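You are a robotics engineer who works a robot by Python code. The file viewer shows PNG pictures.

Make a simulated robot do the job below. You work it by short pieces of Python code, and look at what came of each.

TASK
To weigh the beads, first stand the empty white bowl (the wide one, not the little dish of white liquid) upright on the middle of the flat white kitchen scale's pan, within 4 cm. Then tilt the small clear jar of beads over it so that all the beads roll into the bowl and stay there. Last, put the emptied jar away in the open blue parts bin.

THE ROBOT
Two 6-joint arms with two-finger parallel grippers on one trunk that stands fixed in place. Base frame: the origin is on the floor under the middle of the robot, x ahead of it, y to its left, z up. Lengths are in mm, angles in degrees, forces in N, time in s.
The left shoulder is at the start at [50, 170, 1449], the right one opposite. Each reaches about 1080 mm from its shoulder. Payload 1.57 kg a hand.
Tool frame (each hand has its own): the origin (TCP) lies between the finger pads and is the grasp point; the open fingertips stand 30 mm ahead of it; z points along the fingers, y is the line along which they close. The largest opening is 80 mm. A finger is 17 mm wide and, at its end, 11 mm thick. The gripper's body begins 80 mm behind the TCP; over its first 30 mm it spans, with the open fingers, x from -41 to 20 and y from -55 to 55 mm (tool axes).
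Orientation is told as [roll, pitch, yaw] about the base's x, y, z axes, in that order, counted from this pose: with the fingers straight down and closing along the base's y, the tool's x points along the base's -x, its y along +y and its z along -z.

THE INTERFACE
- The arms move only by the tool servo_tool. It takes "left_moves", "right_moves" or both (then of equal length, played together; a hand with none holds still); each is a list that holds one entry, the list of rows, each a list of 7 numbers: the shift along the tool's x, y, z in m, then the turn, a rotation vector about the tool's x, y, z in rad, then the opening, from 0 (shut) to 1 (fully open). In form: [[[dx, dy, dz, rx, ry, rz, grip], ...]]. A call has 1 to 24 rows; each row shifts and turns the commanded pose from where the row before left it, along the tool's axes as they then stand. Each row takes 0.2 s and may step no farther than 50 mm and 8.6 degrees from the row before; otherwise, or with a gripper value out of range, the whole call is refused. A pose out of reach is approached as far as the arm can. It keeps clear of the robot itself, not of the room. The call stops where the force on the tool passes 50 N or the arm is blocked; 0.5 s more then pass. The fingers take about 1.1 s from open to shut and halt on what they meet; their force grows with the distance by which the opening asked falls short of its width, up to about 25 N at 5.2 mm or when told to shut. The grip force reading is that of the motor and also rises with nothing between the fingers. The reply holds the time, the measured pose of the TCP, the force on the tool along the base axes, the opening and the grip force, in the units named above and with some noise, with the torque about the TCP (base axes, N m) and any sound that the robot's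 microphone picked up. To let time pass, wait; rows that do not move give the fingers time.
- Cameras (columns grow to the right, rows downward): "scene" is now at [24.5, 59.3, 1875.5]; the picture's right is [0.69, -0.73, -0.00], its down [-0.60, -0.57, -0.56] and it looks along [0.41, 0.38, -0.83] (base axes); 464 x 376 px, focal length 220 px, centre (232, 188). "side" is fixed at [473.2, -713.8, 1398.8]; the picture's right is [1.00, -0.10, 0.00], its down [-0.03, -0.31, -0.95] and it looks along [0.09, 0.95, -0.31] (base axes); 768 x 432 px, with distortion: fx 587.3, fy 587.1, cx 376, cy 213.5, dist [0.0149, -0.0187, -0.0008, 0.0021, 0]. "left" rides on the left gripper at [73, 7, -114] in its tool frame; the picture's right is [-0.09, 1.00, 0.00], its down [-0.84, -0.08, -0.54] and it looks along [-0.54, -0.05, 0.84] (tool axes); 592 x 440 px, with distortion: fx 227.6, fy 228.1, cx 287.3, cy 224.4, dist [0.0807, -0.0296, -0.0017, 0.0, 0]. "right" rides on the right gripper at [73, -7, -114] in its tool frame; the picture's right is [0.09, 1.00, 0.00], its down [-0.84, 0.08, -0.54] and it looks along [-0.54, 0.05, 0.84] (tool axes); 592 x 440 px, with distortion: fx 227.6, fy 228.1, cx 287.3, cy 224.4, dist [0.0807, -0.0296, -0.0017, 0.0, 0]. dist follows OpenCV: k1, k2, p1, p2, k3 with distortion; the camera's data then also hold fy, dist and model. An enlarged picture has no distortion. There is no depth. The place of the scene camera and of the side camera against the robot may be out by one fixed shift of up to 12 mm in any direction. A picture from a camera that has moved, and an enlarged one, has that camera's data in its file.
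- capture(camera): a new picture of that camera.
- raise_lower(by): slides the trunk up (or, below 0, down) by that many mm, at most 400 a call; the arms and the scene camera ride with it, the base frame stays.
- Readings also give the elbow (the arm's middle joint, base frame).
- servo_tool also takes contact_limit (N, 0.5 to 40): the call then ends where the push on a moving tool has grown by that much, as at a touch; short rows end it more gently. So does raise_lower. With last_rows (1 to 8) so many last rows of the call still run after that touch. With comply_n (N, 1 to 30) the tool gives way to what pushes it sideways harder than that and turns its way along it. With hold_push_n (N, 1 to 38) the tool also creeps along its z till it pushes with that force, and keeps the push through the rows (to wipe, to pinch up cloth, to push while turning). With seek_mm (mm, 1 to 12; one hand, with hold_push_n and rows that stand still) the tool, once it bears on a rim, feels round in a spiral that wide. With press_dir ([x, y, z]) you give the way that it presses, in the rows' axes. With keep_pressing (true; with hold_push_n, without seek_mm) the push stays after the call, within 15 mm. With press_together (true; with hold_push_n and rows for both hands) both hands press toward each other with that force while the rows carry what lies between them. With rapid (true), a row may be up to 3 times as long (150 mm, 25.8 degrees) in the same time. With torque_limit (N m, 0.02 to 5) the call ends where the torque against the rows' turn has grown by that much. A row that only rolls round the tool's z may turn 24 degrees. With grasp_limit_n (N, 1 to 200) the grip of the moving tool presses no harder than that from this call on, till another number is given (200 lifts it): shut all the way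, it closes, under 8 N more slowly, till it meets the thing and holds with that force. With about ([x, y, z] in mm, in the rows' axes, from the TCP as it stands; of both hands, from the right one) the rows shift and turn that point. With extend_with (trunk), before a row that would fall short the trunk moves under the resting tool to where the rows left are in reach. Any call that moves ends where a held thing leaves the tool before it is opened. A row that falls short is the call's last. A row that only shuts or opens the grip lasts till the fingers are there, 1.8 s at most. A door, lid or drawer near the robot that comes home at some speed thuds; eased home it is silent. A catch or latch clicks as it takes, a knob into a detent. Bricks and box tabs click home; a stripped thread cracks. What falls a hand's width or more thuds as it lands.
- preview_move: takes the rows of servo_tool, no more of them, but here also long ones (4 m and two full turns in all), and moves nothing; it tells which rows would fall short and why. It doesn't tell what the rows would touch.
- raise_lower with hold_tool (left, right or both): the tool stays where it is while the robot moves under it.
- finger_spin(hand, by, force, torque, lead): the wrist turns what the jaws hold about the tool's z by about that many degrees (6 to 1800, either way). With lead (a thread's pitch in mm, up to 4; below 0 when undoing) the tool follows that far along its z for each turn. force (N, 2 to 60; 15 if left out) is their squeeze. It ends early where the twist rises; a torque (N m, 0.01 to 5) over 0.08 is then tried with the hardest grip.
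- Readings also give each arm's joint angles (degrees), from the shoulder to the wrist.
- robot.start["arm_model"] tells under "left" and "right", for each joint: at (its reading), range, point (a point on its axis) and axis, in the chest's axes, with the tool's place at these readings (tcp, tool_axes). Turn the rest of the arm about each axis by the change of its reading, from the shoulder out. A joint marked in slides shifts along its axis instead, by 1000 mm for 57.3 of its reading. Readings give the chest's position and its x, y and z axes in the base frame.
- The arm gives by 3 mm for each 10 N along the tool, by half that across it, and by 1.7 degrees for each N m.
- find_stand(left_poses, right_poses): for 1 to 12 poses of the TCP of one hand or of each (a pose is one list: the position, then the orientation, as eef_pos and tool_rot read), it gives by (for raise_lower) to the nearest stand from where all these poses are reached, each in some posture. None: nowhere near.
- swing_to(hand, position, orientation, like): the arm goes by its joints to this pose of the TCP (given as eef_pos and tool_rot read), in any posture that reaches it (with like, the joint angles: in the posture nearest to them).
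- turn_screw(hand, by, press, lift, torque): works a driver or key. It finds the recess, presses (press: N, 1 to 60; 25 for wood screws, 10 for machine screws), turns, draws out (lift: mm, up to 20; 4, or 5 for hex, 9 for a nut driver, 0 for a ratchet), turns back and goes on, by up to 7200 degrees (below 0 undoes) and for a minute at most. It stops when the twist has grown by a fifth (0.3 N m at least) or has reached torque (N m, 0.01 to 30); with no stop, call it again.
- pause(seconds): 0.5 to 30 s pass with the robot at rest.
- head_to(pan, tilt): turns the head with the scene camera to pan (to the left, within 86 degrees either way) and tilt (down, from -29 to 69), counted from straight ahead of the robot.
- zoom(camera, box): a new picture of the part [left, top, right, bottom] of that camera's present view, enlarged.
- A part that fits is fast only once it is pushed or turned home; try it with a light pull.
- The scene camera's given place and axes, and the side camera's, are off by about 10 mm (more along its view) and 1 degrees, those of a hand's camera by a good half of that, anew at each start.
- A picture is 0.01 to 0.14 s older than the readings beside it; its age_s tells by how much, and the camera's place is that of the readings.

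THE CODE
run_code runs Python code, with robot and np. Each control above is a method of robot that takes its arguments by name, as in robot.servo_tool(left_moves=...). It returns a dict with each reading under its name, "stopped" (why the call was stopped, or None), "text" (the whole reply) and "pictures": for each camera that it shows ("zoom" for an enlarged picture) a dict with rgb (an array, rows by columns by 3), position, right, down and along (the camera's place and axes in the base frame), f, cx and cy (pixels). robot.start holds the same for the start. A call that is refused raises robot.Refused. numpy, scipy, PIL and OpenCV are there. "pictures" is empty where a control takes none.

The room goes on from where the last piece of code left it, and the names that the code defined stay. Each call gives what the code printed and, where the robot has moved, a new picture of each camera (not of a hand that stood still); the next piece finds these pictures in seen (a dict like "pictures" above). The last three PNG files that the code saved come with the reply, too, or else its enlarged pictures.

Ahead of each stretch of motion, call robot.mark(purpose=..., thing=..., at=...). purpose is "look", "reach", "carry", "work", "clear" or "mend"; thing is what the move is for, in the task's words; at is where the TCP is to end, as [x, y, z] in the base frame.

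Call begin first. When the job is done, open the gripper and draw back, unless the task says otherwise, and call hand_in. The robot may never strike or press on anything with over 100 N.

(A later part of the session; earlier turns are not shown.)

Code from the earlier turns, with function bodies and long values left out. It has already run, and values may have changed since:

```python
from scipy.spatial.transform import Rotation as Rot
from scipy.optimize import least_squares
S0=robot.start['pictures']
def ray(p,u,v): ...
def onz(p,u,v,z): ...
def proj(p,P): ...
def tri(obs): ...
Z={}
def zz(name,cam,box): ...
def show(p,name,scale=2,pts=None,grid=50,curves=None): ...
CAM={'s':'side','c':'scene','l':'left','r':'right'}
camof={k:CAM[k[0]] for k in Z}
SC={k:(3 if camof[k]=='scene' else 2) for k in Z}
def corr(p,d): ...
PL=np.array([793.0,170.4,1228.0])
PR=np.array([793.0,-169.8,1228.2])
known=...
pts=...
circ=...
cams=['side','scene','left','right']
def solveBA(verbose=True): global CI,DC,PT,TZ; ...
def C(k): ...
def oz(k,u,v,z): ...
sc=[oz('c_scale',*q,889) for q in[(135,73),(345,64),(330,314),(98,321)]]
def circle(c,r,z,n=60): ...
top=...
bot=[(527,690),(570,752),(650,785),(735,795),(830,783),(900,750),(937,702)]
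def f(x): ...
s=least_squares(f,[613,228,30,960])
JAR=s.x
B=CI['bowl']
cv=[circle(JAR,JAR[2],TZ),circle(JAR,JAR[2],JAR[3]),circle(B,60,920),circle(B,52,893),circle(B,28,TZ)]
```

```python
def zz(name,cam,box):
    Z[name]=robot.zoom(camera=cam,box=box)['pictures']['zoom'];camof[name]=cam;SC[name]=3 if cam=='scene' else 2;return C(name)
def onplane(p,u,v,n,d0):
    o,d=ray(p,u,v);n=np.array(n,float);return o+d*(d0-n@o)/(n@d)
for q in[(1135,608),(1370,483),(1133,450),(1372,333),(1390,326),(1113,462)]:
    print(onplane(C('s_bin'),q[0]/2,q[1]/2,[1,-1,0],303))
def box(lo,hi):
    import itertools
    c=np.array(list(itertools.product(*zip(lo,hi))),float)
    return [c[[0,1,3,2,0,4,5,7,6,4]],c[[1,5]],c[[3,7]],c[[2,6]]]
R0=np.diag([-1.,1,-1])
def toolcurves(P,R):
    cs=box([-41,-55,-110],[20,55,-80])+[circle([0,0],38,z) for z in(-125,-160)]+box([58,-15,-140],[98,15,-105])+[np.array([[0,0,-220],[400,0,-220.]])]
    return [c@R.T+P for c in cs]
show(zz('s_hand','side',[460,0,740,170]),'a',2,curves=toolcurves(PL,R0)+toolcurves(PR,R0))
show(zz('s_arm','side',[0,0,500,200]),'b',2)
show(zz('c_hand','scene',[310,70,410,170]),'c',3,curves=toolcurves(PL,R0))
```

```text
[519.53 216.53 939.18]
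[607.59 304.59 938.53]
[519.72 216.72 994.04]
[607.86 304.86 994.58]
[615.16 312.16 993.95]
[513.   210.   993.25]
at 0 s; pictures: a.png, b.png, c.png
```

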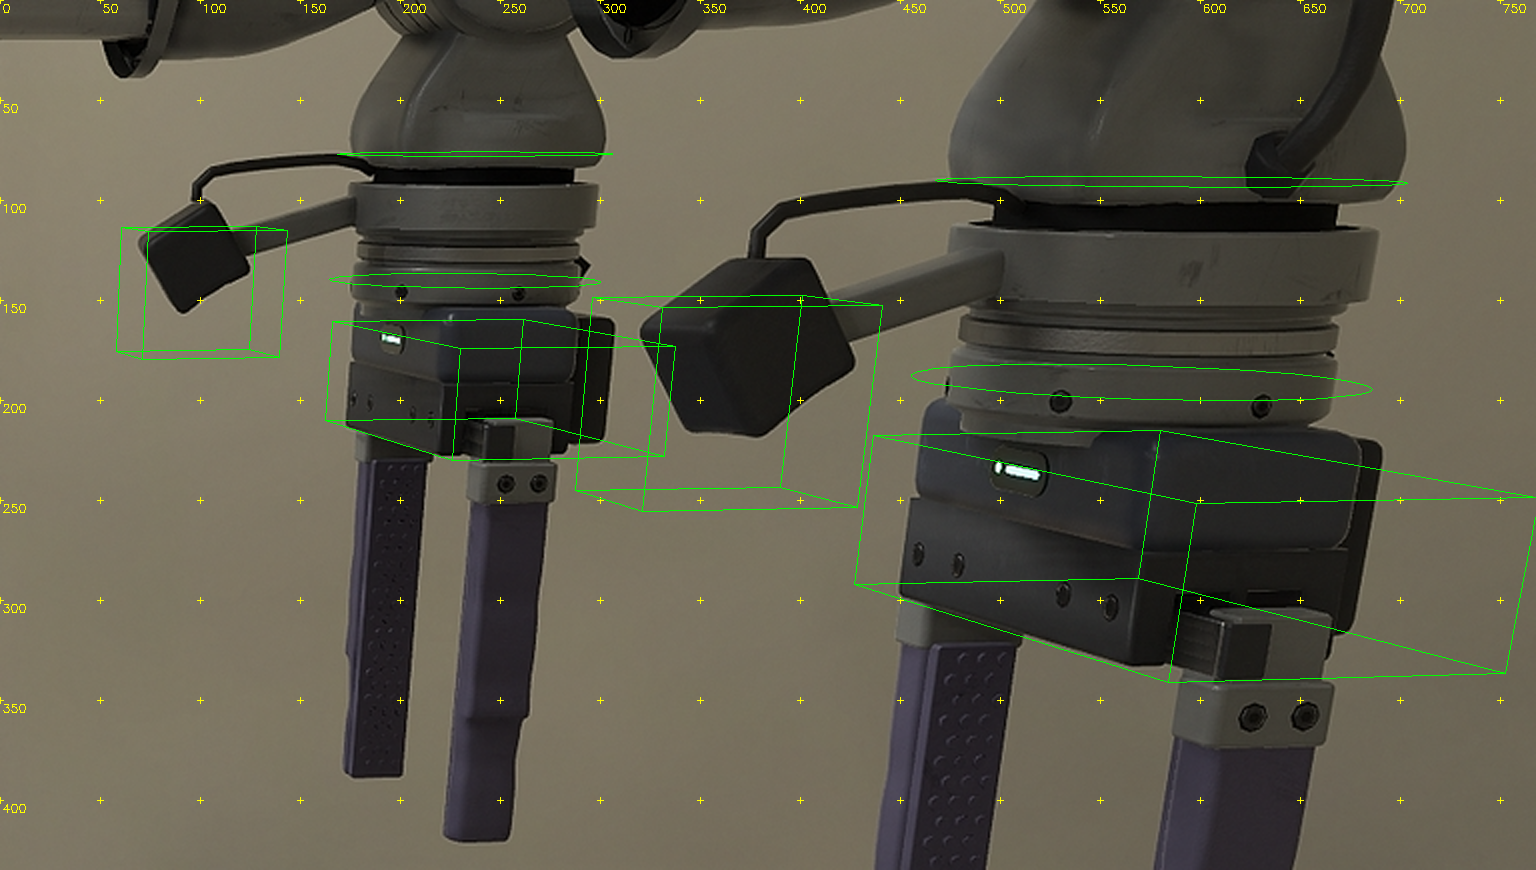

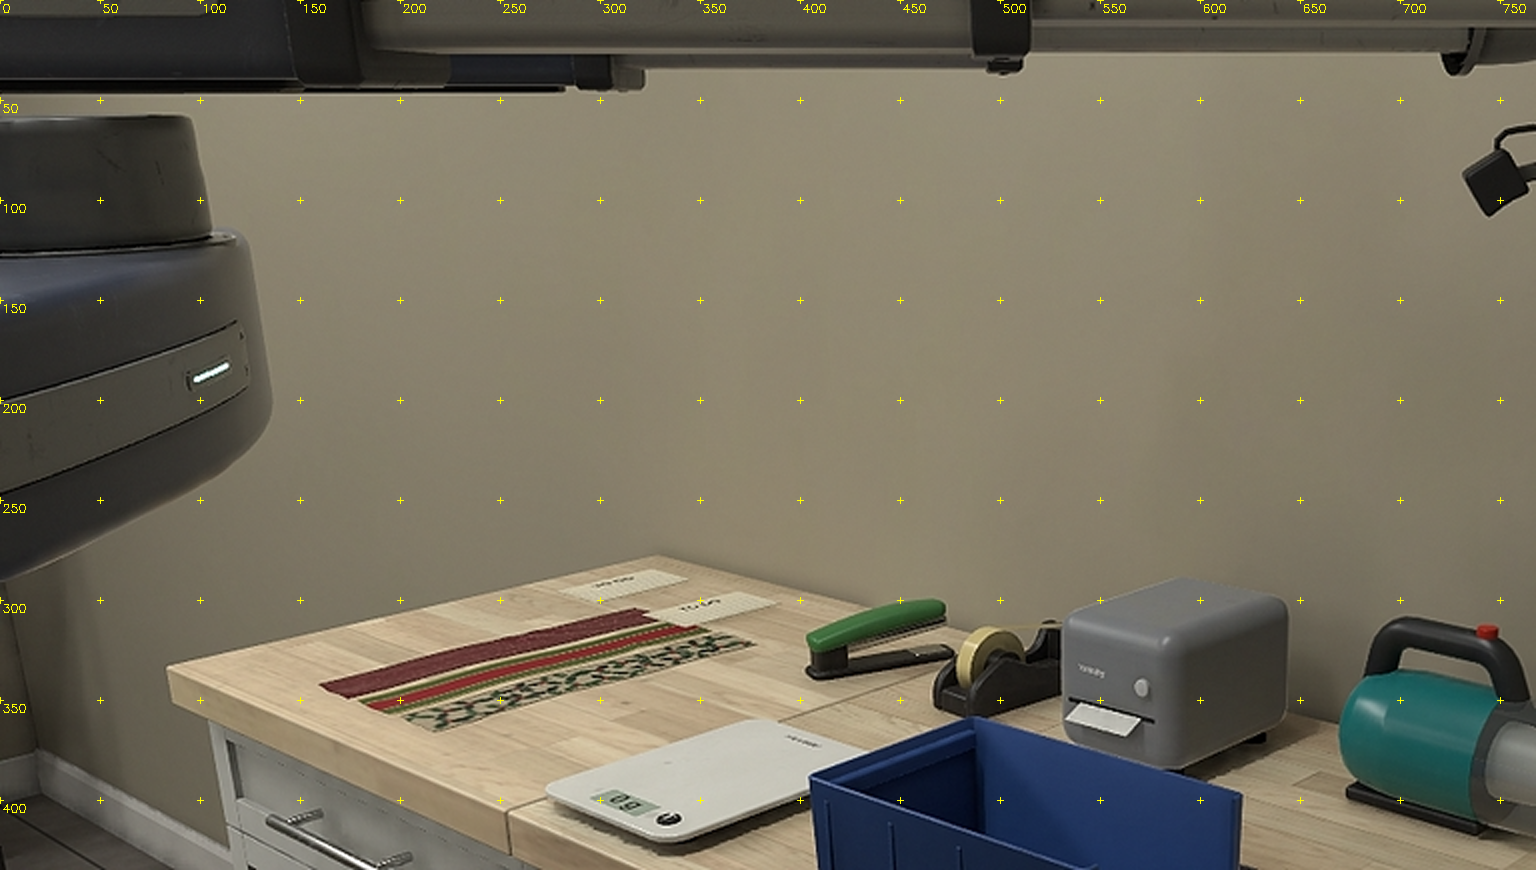

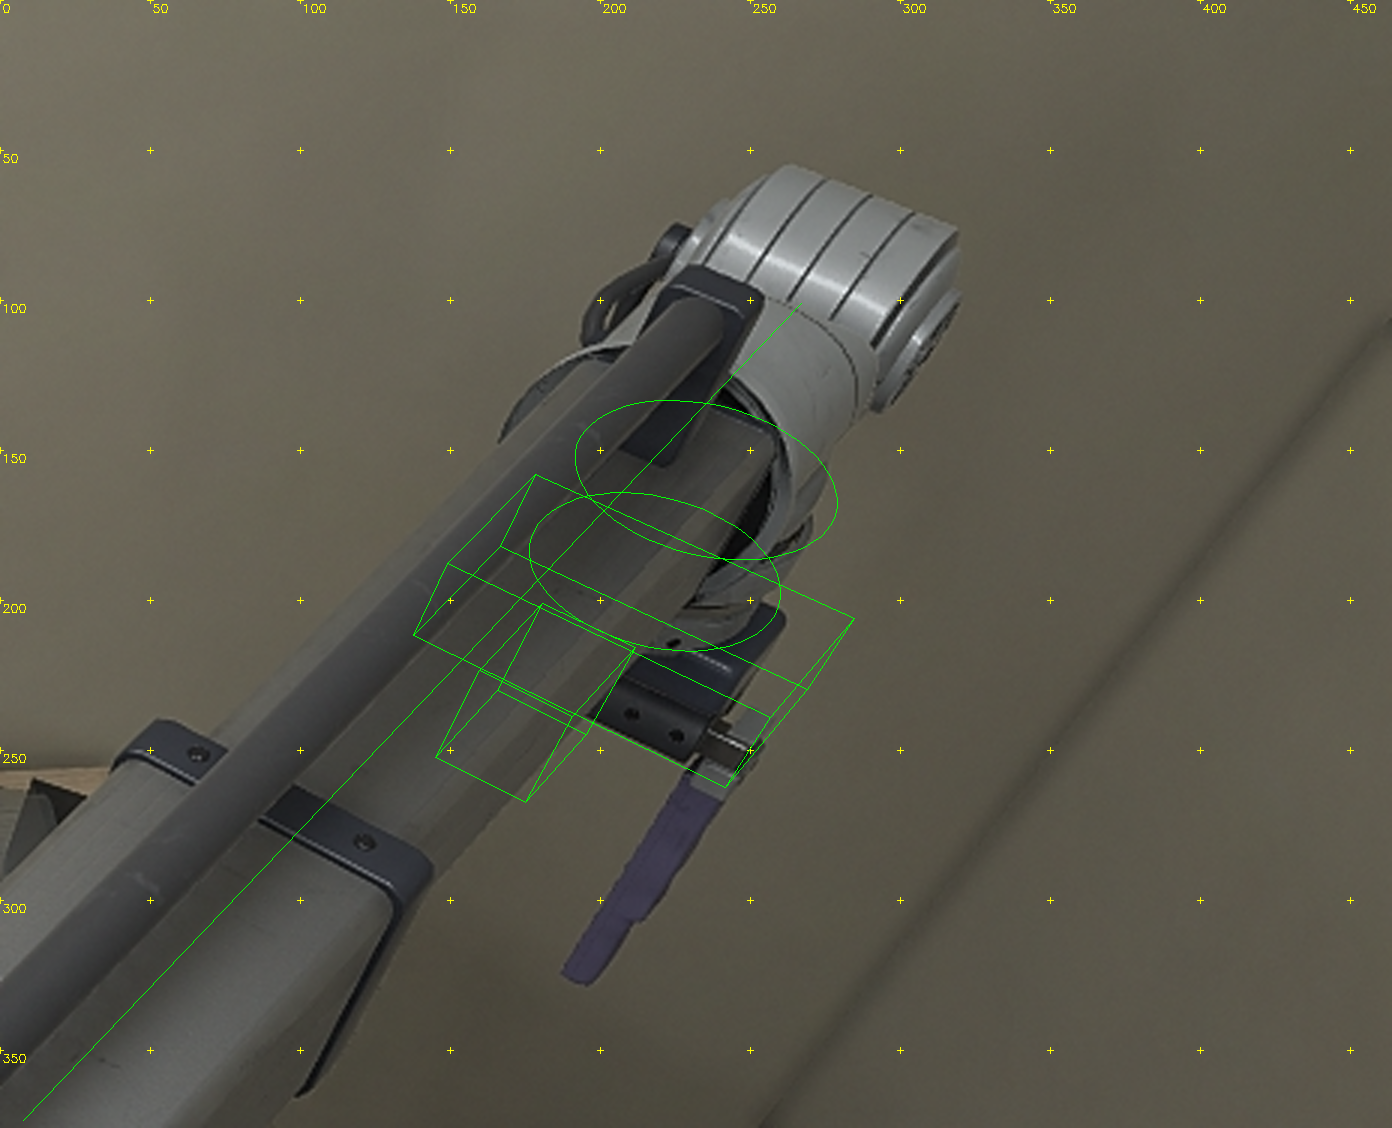

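```python
for q,y in[((560,92),170-45),((150,92),-170+45),((700,68),-170+35),((1200,52),-170+28),((1458,75),-170),((640,88),170)]:
    print(onplane(C('s_arm'),q[0]/2,q[1]/2,[0,1,0],y))
SH=np.array([49.3,170.4]);EXT0=401.0
def Rz(a): return Rot.from_euler('z',a,degrees=True).as_matrix()
def Ry(a): return Rot.from_euler('y',a,degrees=True).as_matrix()
def Rx(a): return Rot.from_euler('x',a,degrees=True).as_matrix()
def rpy2R(r): return Rot.from_euler('xyz',r,degrees=True).as_matrix()@R0
def R2rpy(R): return Rot.from_matrix(R@R0).as_euler('xyz',degrees=True)
def fk(q): # q1, reach, wrist z, q5,q6,q7
    R=Rz(q[0])@Rx(-q[3])@Ry(-(q[4]+90))@Rz(q[5])@R0
    W=np.array([SH[0]+q[1]*np.cos(np.radians(q[0])),SH[1]+q[1]*np.sin(np.radians(q[0])),q[2]])
    return W+220*R[:,2],R
def ik(P,R):
    W=np.array(P)-220*R[:,2];d=W[:2]-SH;q1=np.degrees(np.arctan2(d[1],d[0]))
    a,b,c=Rot.from_matrix(Rz(-q1)@R@R0).as_euler('XYZ',degrees=True)
    return np.array([q1,np.linalg.norm(d),W[2],-a,-b-90,c])
def grid(lo,hi,st=6):
    ax=[np.linspace(l,h,max(2,int(np.ceil((h-l)/st))+1)) for l,h in zip(lo,hi)]
    G=np.stack(np.meshgrid(*ax,indexing='ij'),-1).reshape(-1,3)
    return G[(np.isclose(G,lo)|np.isclose(G,hi)).any(1)]
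from functools import lru_cache
@lru_cache(None)
def handpts(w):
    L=[]
    for s in(-1,1):
        for lo,hi in[([-8.5,w/2,0],[8.5,w/2+11,30]),([-10,w/2,-70],[10,w/2+14,0]),([-12,w/2-2,-91],[12,w/2+16,-68])]:
            L.append(grid(lo,hi,5)*[1,s,1])
    L+=[grid([-21,-40,-116],[21,40,-80]),grid([-41,-25,-116],[-20,25,-80]),grid([60,-10,-150],[94,24,-113])]
    L+=[circle([0,0],38,z,20) for z in np.arange(-116,-200,-10)]
    return np.concatenate(L)
def armpts(q):
    L=[grid([0,-55,-68],[260,55,60],15),grid([260,-42,-52],[max(261,q[1]-100),42,50],15),grid([q[1]-100,-45,-45],[q[1]+42,45,45],15)]
    return np.concatenate(L)@Rz(q[0]).T+[SH[0],SH[1],q[2]]
def sdbox(P,lo,hi):
    c=(np.array(lo)+hi)/2;h=(np.array(hi)-lo)/2;d=np.abs(P-c)-h
    return np.linalg.norm(np.maximum(d,0),axis=1)+np.minimum(d.max(1),0)
def sdcyl(P,c,r,z0,z1):
    d=np.stack([np.linalg.norm(P[:,:2]-c[:2],axis=1)-r,np.abs(P[:,2]-(z0+z1)/2)-(z1-z0)/2],1)
    return np.linalg.norm(np.maximum(d,0),axis=1)+np.minimum(d.max(1),0)
def sdbowl(P,c,z0):
    Q=np.stack([np.linalg.norm(P[:,:2]-c[:2],axis=1),P[:,2]-z0],1);pr=np.array([[0,1.5],[28,1.5],[50.5,20],[58.5,48.5]]);D=[]
    for a,b in zip(pr[:-1],pr[1:]):
        t=np.clip((Q-a)@(b-a)/((b-a)@(b-a)),0,1);D.append(np.linalg.norm(Q-a-t[:,None]*(b-a),axis=1)-1.5)
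    return np.min(D,0)
BO=np.array([513,210,0.]);BM=np.array([[-.7071,.7071,0],[.7071,.7071,0],[0,0,1]])
def sdbin(P):
    Q=(P-BO)@BM.T
    return np.min([sdbox(Q,*b) for b in[([0,0,870],[231,3.5,995]),([0,141,870],[231,144.5,995]),([222,0,870],[231,144.5,995]),([-2,0,870],[4,144.5,939]),([0,0,870],[4,9.5,995]),([0,134.5,870],[4,144.5,995])]],0)
SCALE=np.array([244.4,667.1,889.]);BOWL=np.array([B[0],B[1],TZ])
def clear(P,R,w=80,extra=None,jar=True,arm=True,only=None):
    X=handpts(w)
    if extra is not None: X=np.concatenate([X,extra])
    X=X@R.T+P
    if arm: X=np.concatenate([X,armpts(ik(P,R))])
    Q=(X-BO)@BM.T
    d={'bin':sdbin(X),'table':sdbox(Q,[-285,7,0],[1250,582,TZ]),'cup':sdcyl(X,CI['cup'],38,TZ,980),'dish':sdcyl(X,CI['dish'],40,TZ,905),'bowl':sdbowl(X,BOWL,BOWL[2]),'back':sdbox(Q,[-285,335,0],[800,582,1030]),'scale':sdbox(Q,[428,22,0],[598,245,889])}
    if jar: d['jar']=sdcyl(X,JAR,30,TZ,954.5)
    return {k:round(float(v.min()),1) for k,v in d.items()}
def Rside(az,al,up=True): # tool pitched al below level, heading az
    R=Rz(az)@Ry(-(90-al))@R0
    return R@Rz(180) if up else R
for up in(True,False):
  for al in(30,35,40,45):
    for h in(32,42):
        best=None
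        for u in(45,55,70,90,115):
            for v in(72,76,80,84):
                P=BO+BM.T@[u,v,874+84-h]
                for az in range(135,100,-1):
                    R=Rside(az,al,up);q=ik(P,R)
                    if q[4]>-112: break
                c=sdbin(handpts(68)@R.T+P).min()
                if best is None or c>best[0]: best=(round(c,1),u,v,az,q)
        print(up,al,h,best)
```

```text
[ 290.12  125.   1403.64]
[ 225.79 -125.   1403.92]
[ 385.04 -135.   1409.83]
[ 531.88 -142.   1413.7 ]
[ 602.95 -170.   1406.71]
[ 316.04  170.   1405.23]
True 30 32 (np.float64(0.4), 115, 84, 116, array([   0.99,  525.38, 1036.  ,  -57.5 , -111.48,  -76.87]))
True 30 42 (np.float64(-2.0), 70, 76, 112, array([  -3.59,  540.37, 1026.  ,  -57.38, -111.96,  -76.54]))
True 35 32 (np.float64(5.6), 115, 84, 119, array([   2.46,  529.64, 1052.19,  -51.95, -111.47,  -74.01]))
True 35 42 (np.float64(3.1), 115, 84, 119, array([   2.46,  529.64, 1042.19,  -51.95, -111.47,  -74.01]))
True 40 32 (np.float64(11.1), 115, 80, 123, array([   3.9 ,  531.97, 1067.41,  -46.16, -111.88,  -70.31]))
True 40 42 (np.float64(10.8), 115, 80, 123, array([   3.9 ,  531.97, 1057.41,  -46.16, -111.88,  -70.31]))
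True 45 32 (np.float64(12.8), 115, 76, 127, array([   5.44,  532.14, 1081.56,  -40.43, -111.72,  -66.52]))
True 45 42 (np.float64(12.8), 115, 76, 127, array([   5.44,  532.14, 1071.56,  -40.43, -111.72,  -66.52]))
False 30 32 (np.float64(1.2), 70, 84, 112, array([  -2.96,  545.7 , 1036.  ,  -57.51, -111.43,  103.1 ]))
False 30 42 (np.float64(-1.2), 90, 84, 114, array([  -1.22,  537.07, 1026.  ,  -57.46, -111.65,  103.25]))
False 35 32 (np.float64(4.6), 70, 84, 115, array([  -1.55,  549.96, 1052.19,  -51.95, -111.47,  105.99]))
False 35 42 (np.float64(3.4), 90, 84, 117, array([   0.22,  541.28, 1042.19,  -51.89, -111.66,  106.15]))
False 40 32 (np.float64(9.0), 115, 80, 123, array([   3.9 ,  531.97, 1067.41,  -46.16, -111.88,  109.69]))
False 40 42 (np.float64(6.5), 90, 84, 121, array([   1.91,  546.56, 1057.41,  -46.16, -111.87,  109.68]))
False 45 32 (np.float64(12.8), 115, 76, 127, array([   5.44,  532.14, 1081.56,  -40.43, -111.72,  113.48]))
False 45 42 (np.float64(12.0), 90, 80, 125, array([   3.39,  546.82, 1071.56,  -40.42, -111.75,  113.51]))
at 0 s; pictures: none, as the robot has not moved
```

```python
show(zz('s_bowl','side',[432,308,520,376]),'a',2,curves=[circle(B,60,920.1),circle(B,52,890),circle(B,30,TZ)],grid=0)
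last=robot.start
def pose(r=None):
    r=r or last;return np.array(r['left_eef_pos'],float),rpy2R(r['left_tool_rot'])
def mkrows(poses,grips,start=None):
    P,R=start or pose();rows=[]
    if np.isscalar(grips): grips=[grips]*len(poses)
    for (P2,R2),g in zip(poses,grips):
        rows.append([float(x) for x in list(R.T@(P2-P)/1000)+list(Rot.from_matrix(R.T@R2).as_rotvec())+[g]]);P,R=P2,R2
    return rows
def ease(n,ramp=3):
    v=np.array([min(1,(i+.5)/ramp,(n-i-.5)/ramp) for i in range(n)]);return np.cumsum(v)/v.sum()
def jpath(qt,n,q0=None,ramp=3):
    q0=ik(*pose()) if q0 is None else q0;qt=np.array(qt,float);qt[2]=q0[2]
    return [fk(q0+(qt-q0)*s) for s in ease(n,ramp)]
def stat(rows):
    a=np.array(rows);return len(rows),(np.linalg.norm(a[:,:3],axis=1).max()*1000).round(1),np.degrees(np.linalg.norm(a[:,3:6],axis=1).max()).round(1)
def rep(r):
    global last;last=r
    print({k:r.get(k) for k in('stopped','clock','left_eef_pos','left_tool_rot','left_force','left_moment','left_gripper_width','left_grip_force','left_joint angles','chest position')},'ik',ik(*pose()))
    for l in r['text'].split('\n'):
        if not l.startswith(('left_','right_','chest','head','trunk travel','clock')): print('  >',l)
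    return r
print(ik(*pose()))
def bowlgrip(c,side,depth=24,tilt=15):
    R=Rz(side+90)@Rx(tilt)@R0;e=np.array([np.cos(np.radians(side)),np.sin(np.radians(side)),0])
    return np.array(c)+58.5*e+[0,0,49.7]+R[:,2]*(depth-30),R
Pg,Rg=bowlgrip(BOWL,-95);qg=ik(Pg,Rg);print(Pg,Rg[:,2],R2rpy(Rg),qg)
for dz in(0,10,20,30,60):print(dz,clear(Pg+[0,0,dz],Rg,36))
path=jpath(qg,7);rows=mkrows(path,np.linspace(0.9,0.45,7));print(stat(rows))
print(robot.preview_move(left_moves=[rows])['text'])
```

```text
[   0.03  744.57 1447.7     0.1   -90.2    -0.03]
[698.87  65.74 925.88] [ 0.02  0.26 -0.97] [15.  0. -5.] [ -14.06  664.5  1138.38  -14.82  -92.33    8.75]
0 {'bin': 142.4, 'table': 19.0, 'cup': 115.5, 'dish': 162.7, 'bowl': 15.6, 'back': 272.7, 'scale': 380.9, 'jar': 119.7}
10 {'bin': 149.0, 'table': 29.0, 'cup': 115.5, 'dish': 162.9, 'bowl': 13.6, 'back': 272.7, 'scale': 385.8, 'jar': 119.7}
20 {'bin': 156.0, 'table': 39.0, 'cup': 115.5, 'dish': 163.8, 'bowl': 11.1, 'back': 272.7, 'scale': 390.9, 'jar': 119.7}
30 {'bin': 163.3, 'table': 49.0, 'cup': 115.5, 'dish': 165.3, 'bowl': 10.2, 'back': 272.7, 'scale': 396.1, 'jar': 119.7}
60 {'bin': 186.7, 'table': 79.0, 'cup': 115.5, 'dish': 173.2, 'bowl': 33.7, 'back': 272.7, 'scale': 412.9, 'jar': 120.1}
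(7, np.float64(35.3), np.float64(4.0))
every row is in reach
at 0 s; pictures: scene, side, a.png
```

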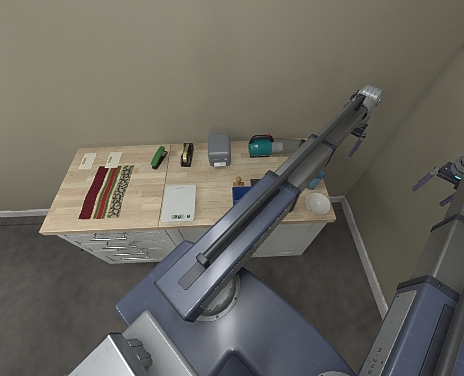

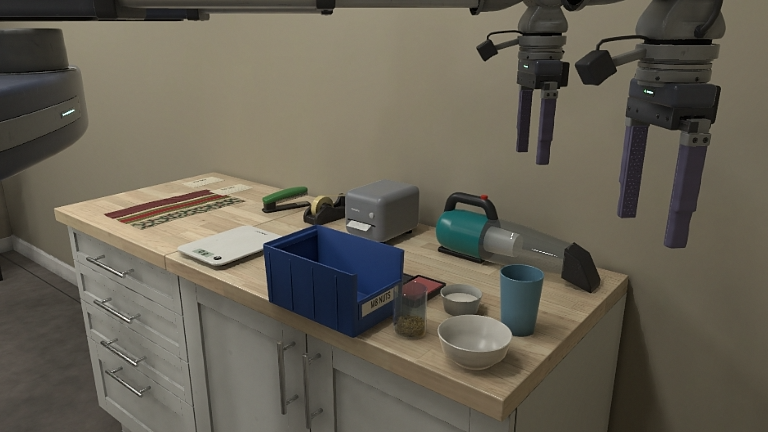

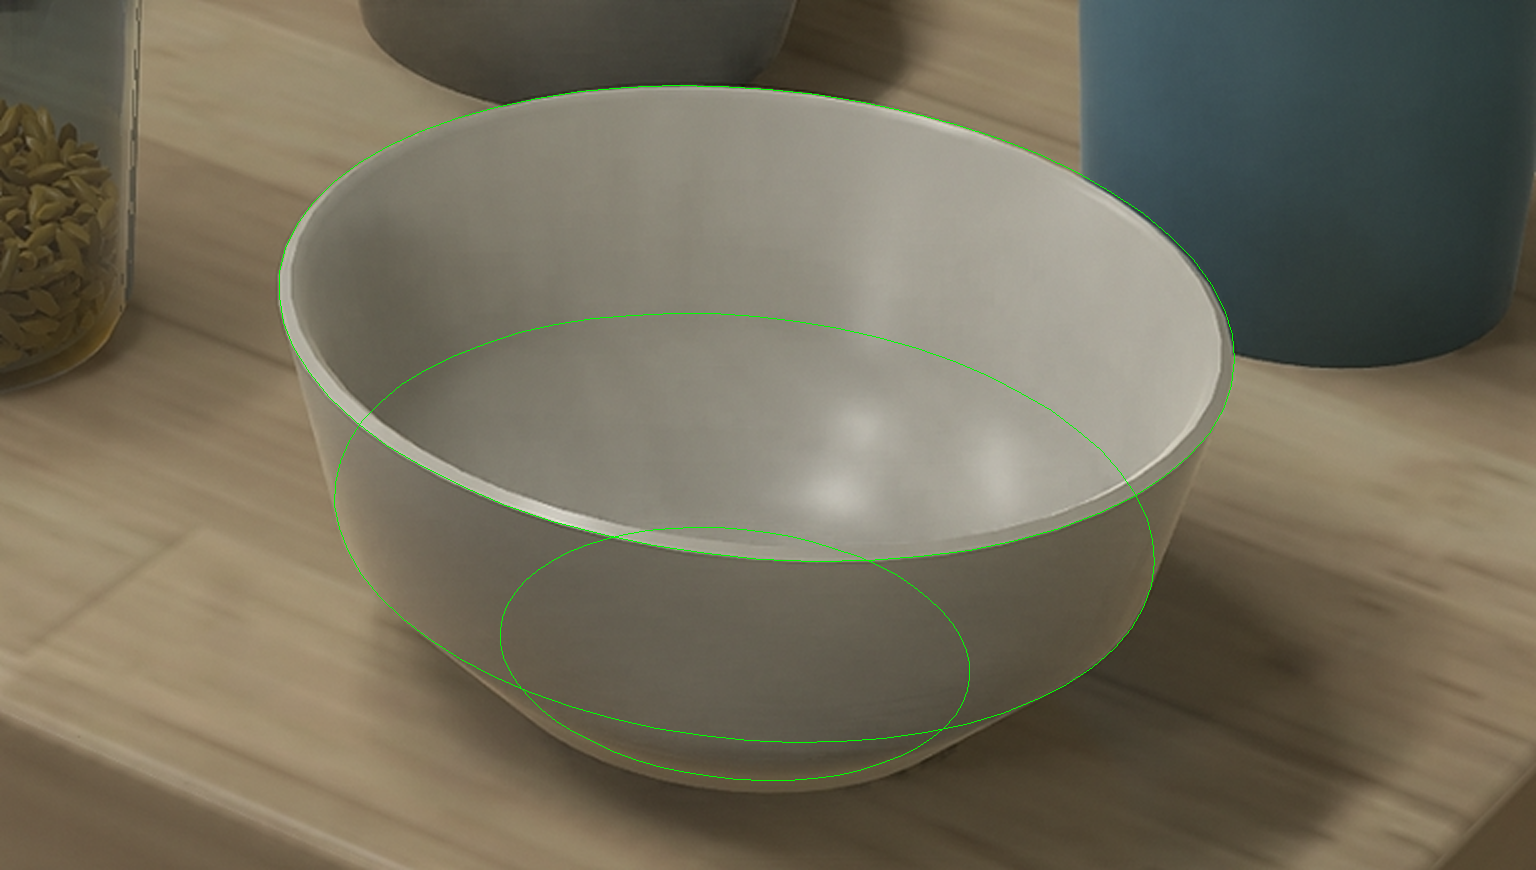

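```python
robot.mark(purpose='reach',thing='empty white bowl',at=[round(float(x)) for x in Pg])
rep(robot.servo_tool(left_moves=[rows]))
if last['stopped'] is None:
    rep(robot.raise_lower(by=-245))
```

```text
{'stopped': None, 'clock': 1.9, 'left_eef_pos': [699.3, 65.9, 1236.3], 'left_tool_rot': [15.0, 0.1, -4.9], 'left_force': [-0.3, -0.8, -0.2], 'left_moment': [0.04, -0.01, 0.0], 'left_gripper_width': 36.4, 'left_grip_force': 0.0, 'left_joint angles': [-14.0, 0.0, 6.7, 8.4, -14.8, -92.4, 8.8], 'chest position': [0.2, 0.3, 1448.1]} ik [ -14.03  665.34 1448.8   -14.8   -92.45    8.8 ]
  > left joints allow a turn about the tool's z of: [0.0, 0.0]
{'stopped': None, 'clock': 5.2, 'left_eef_pos': [698.6, 65.4, 991.2], 'left_tool_rot': [15.2, -0.1, -4.8], 'left_force': [0.4, 0.5, 0.6], 'left_moment': [0.01, 0.0, -0.01], 'left_gripper_width': 36.4, 'left_grip_force': 0.1, 'left_joint angles': [-14.1, 0.0, 6.7, 8.4, -15.0, -92.2, 9.0], 'chest position': [0.2, 0.5, 1205.0]} ik [ -14.16  664.27 1203.5   -15.02  -92.35    9.06]
at 5 s; pictures: scene, right, left, side
```

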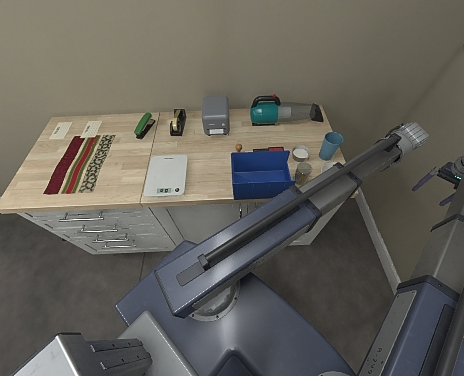

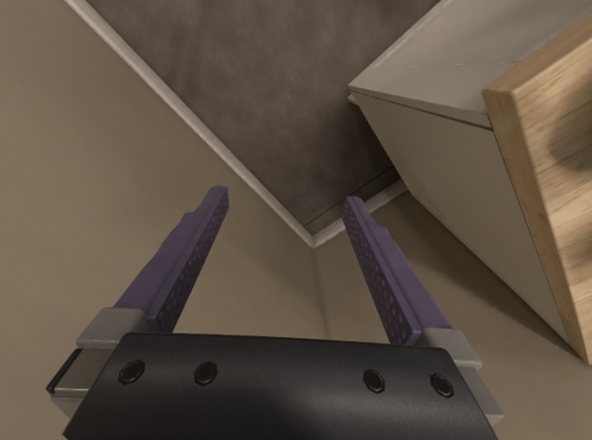

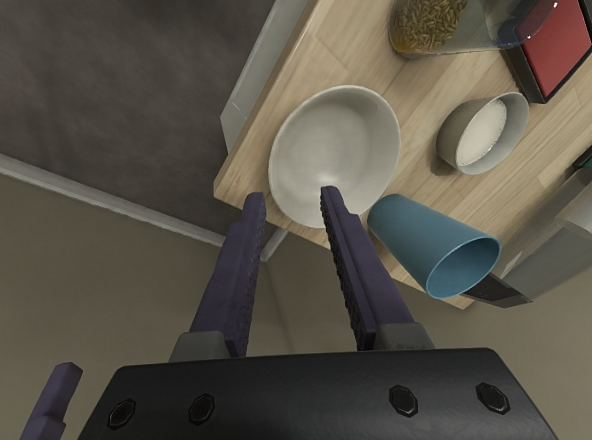

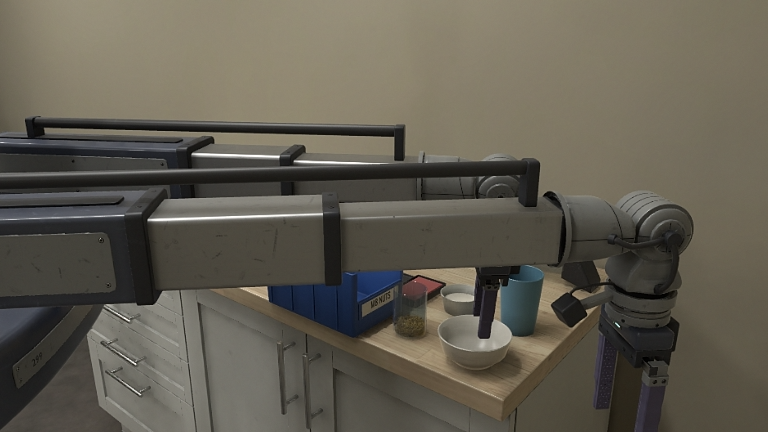

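```python
def cs(cam): return corr(seen[cam],DC[cam])
def bincurves():
    cs_=box([0,0,TZ],[231,144.5,994.6])+[np.array([[0,9.5,994.6],[0,9.5,939],[0,134.5,939],[0,134.5,994.6]])]
    return [c@BM+BO for c in cs_]
cv=[circle(JAR,JAR[2],TZ),circle(JAR,JAR[2],JAR[3]),circle(B,60,920),circle(CI['cup'],37.9,979.5),circle(CI['dish'],40,904.5),np.array(sc+sc[:1])]+bincurves()
Z['left1']=seen['left'];camof['left1']='left';SC['left1']=2
show(cs('left'),'a',2,curves=cv[:5],pts=[PT['Tfr'],PT['Tbr'],PT['ink']],grid=0)
p=zz('c_bin2','scene',[220,130,330,210]);show(p,'b',3,curves=cv,grid=0)
show(zz('c_all2','scene',[130,90,350,220]),'c',3,curves=cv,grid=0)
```

```text
at 5 s; pictures: a.png, b.png, c.png
```

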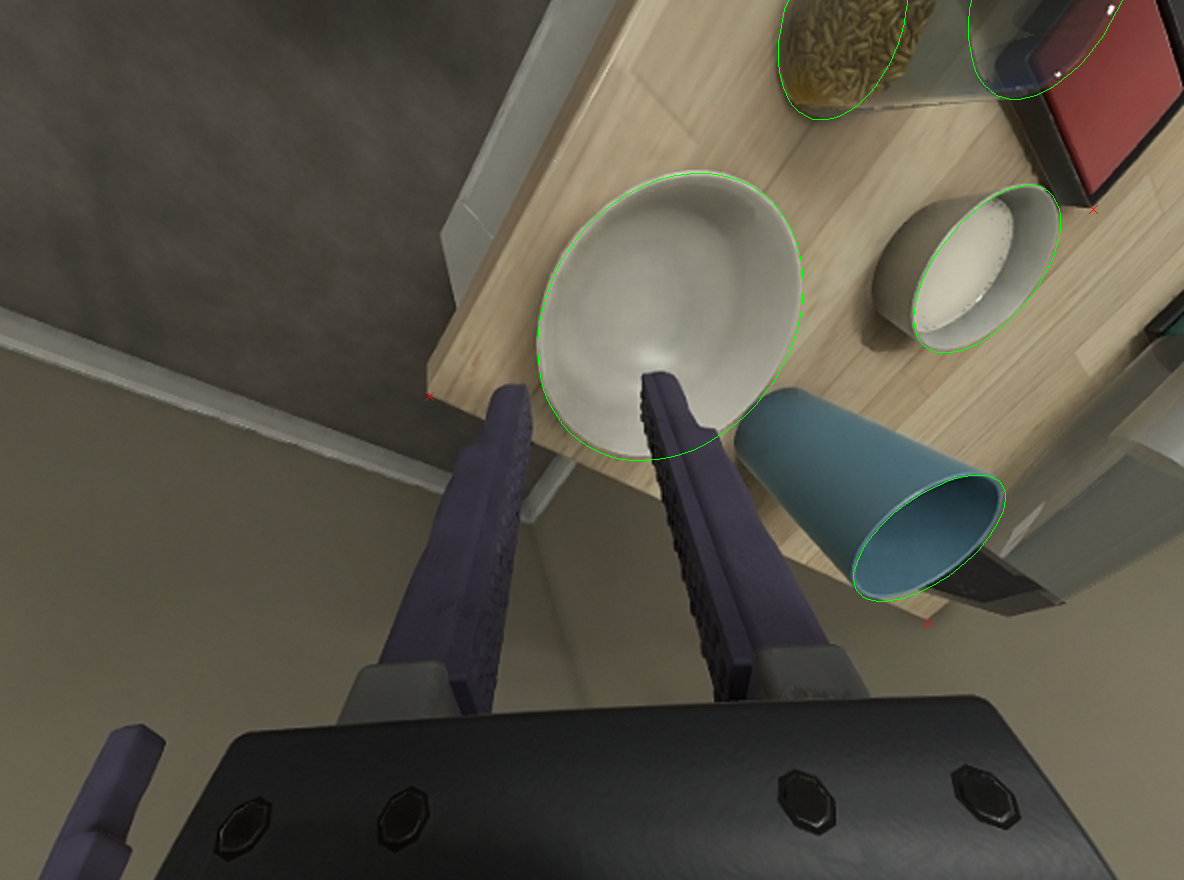

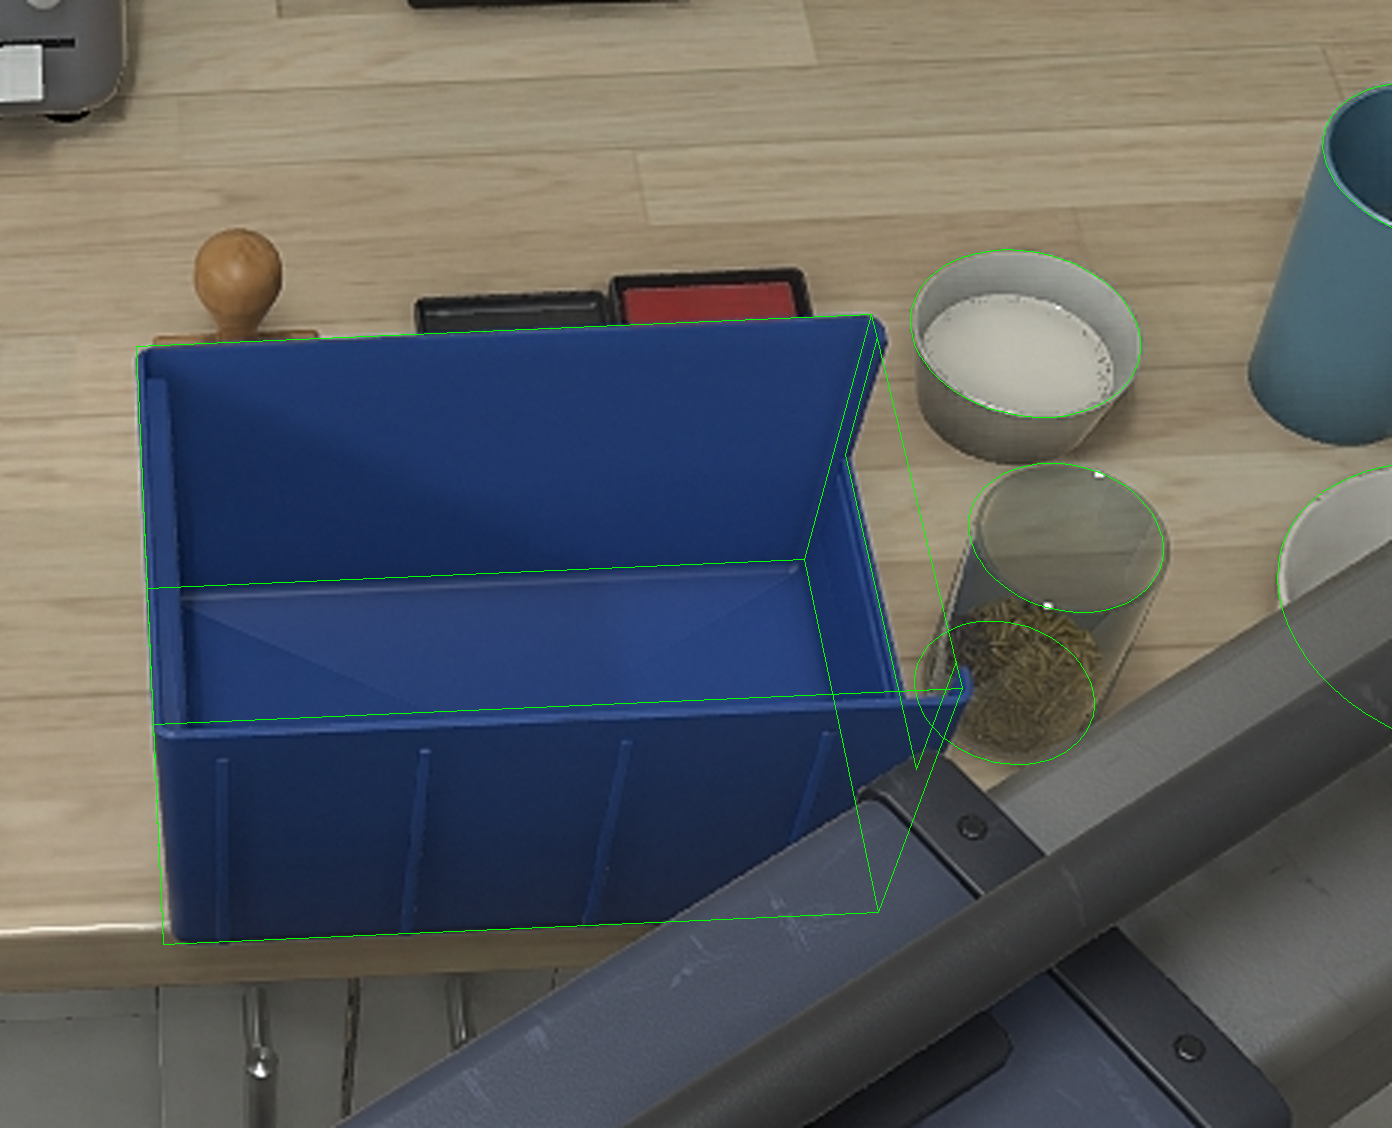

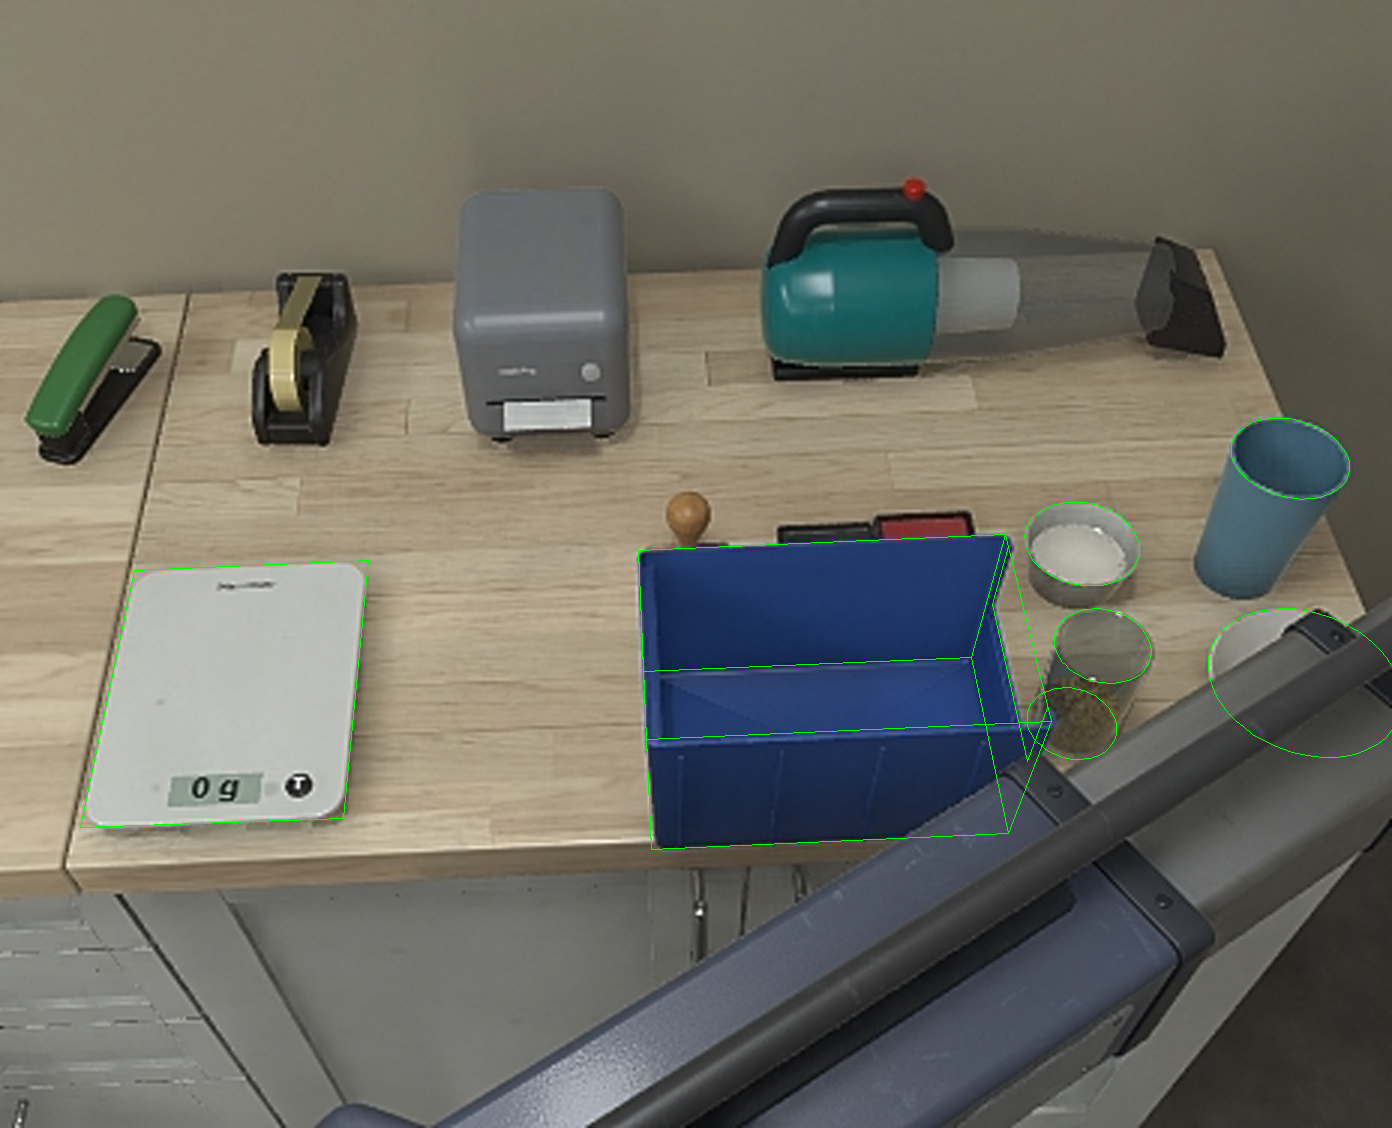

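```python
rep(robot.raise_lower(by=float(Pg[2]-pose()[0][2])))
if last['stopped'] is None:
    rep(robot.servo_tool(left_moves=[[[0,0,0,0,0,0,0]]]))
```

```text
{'stopped': None, 'clock': 6.5, 'left_eef_pos': [698.3, 66.0, 925.6], 'left_tool_rot': [15.1, -0.1, -4.8], 'left_force': [-0.5, 0.1, -0.1], 'left_moment': [0.03, 0.0, 0.02], 'left_gripper_width': 36.4, 'left_grip_force': 0.0, 'left_joint angles': [-14.1, 0.0, 6.7, 8.4, -15.0, -92.2, 8.9], 'chest position': [0.2, -0.2, 1138.3]} ik [ -14.08  663.78 1138.    -14.93  -92.31    8.99]
{'stopped': None, 'clock': 8.0, 'left_eef_pos': [698.4, 65.7, 925.4], 'left_tool_rot': [15.1, -0.1, -4.8], 'left_force': [-0.6, 1.2, 0.4], 'left_moment': [-0.01, 0.0, -0.03], 'left_gripper_width': 2.1, 'left_grip_force': 24.7, 'left_joint angles': [-14.1, 0.0, 6.7, 8.4, -14.9, -92.3, 8.9], 'chest position': [0.4, -0.2, 1138.3]} ik [ -14.1   663.95 1137.8   -14.93  -92.32    9.01]
  > left joints allow a turn about the tool's z of: [180.0, -160.0]
at 8 s; pictures: scene, right, left, side
```

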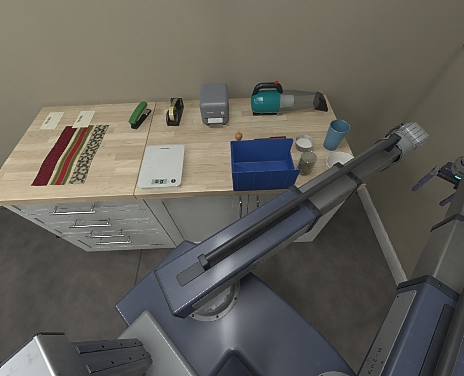

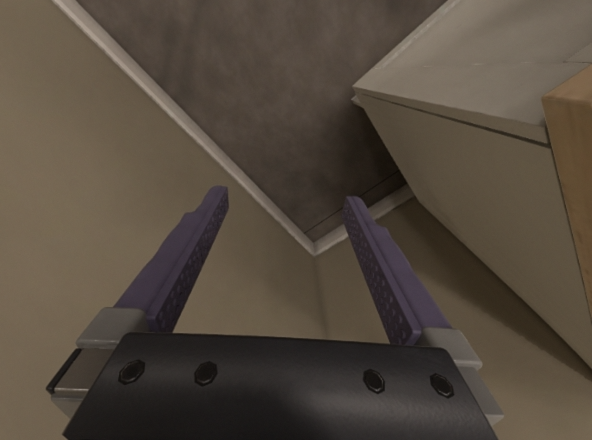

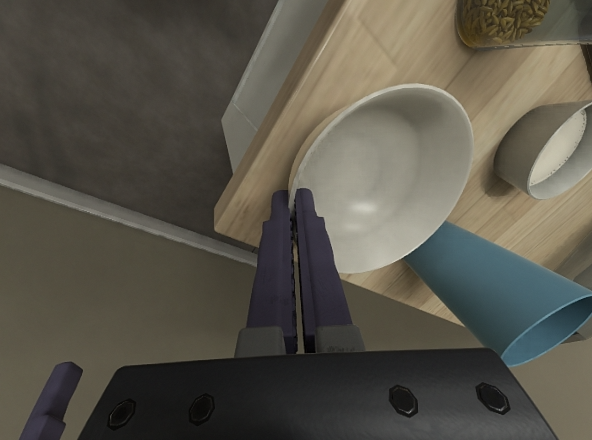

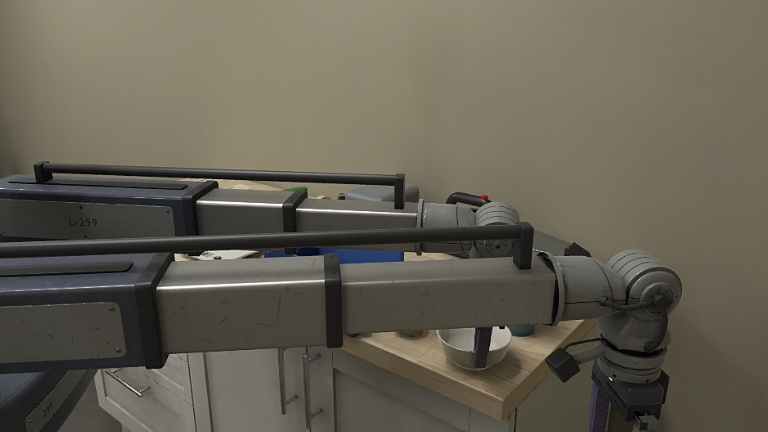

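```python
P,R=pose();bowl_t=R.T@(BOWL-P);rim_t=(circle(B,60,920.1)-P)@R;Pg0,Rg0=P,R
show(cs('left'),'a',2,curves=cv[:5],grid=0)
TGT=np.array([248.5,671.2,889.])
Rp=Rz(72)@R;Pp=TGT-Rp@bowl_t;print(Pp,ik(Pp,Rp))
robot.mark(purpose='carry',thing='empty white bowl',at=[round(float(x)) for x in Pp])
rep(robot.raise_lower(by=160))
P,R=pose()
def cap(cam): return corr(robot.capture(camera=cam)['pictures'][cam],DC[cam])
show(cap('left'),'b',2,curves=[rim_t@R.T+P],grid=0)
```

```text
[303.67 647.28 944.02] [  55.95  548.36 1156.42  -14.84  -92.82   10.9 ]
{'stopped': None, 'clock': 10.3, 'left_eef_pos': [698.3, 66.0, 1084.4], 'left_tool_rot': [15.1, -0.1, -4.8], 'left_force': [-0.2, 0.0, -1.0], 'left_moment': [-0.04, 0.03, -0.03], 'left_gripper_width': 2.1, 'left_grip_force': 25.3, 'left_joint angles': [-14.0, 0.0, 6.7, 8.3, -14.9, -92.2, 8.9], 'chest position': [1.6, -0.3, 1298.2]} ik [ -14.08  663.78 1296.8   -14.93  -92.31    8.99]
at 10 s; pictures: scene, right, left, side, a.png, b.png
```

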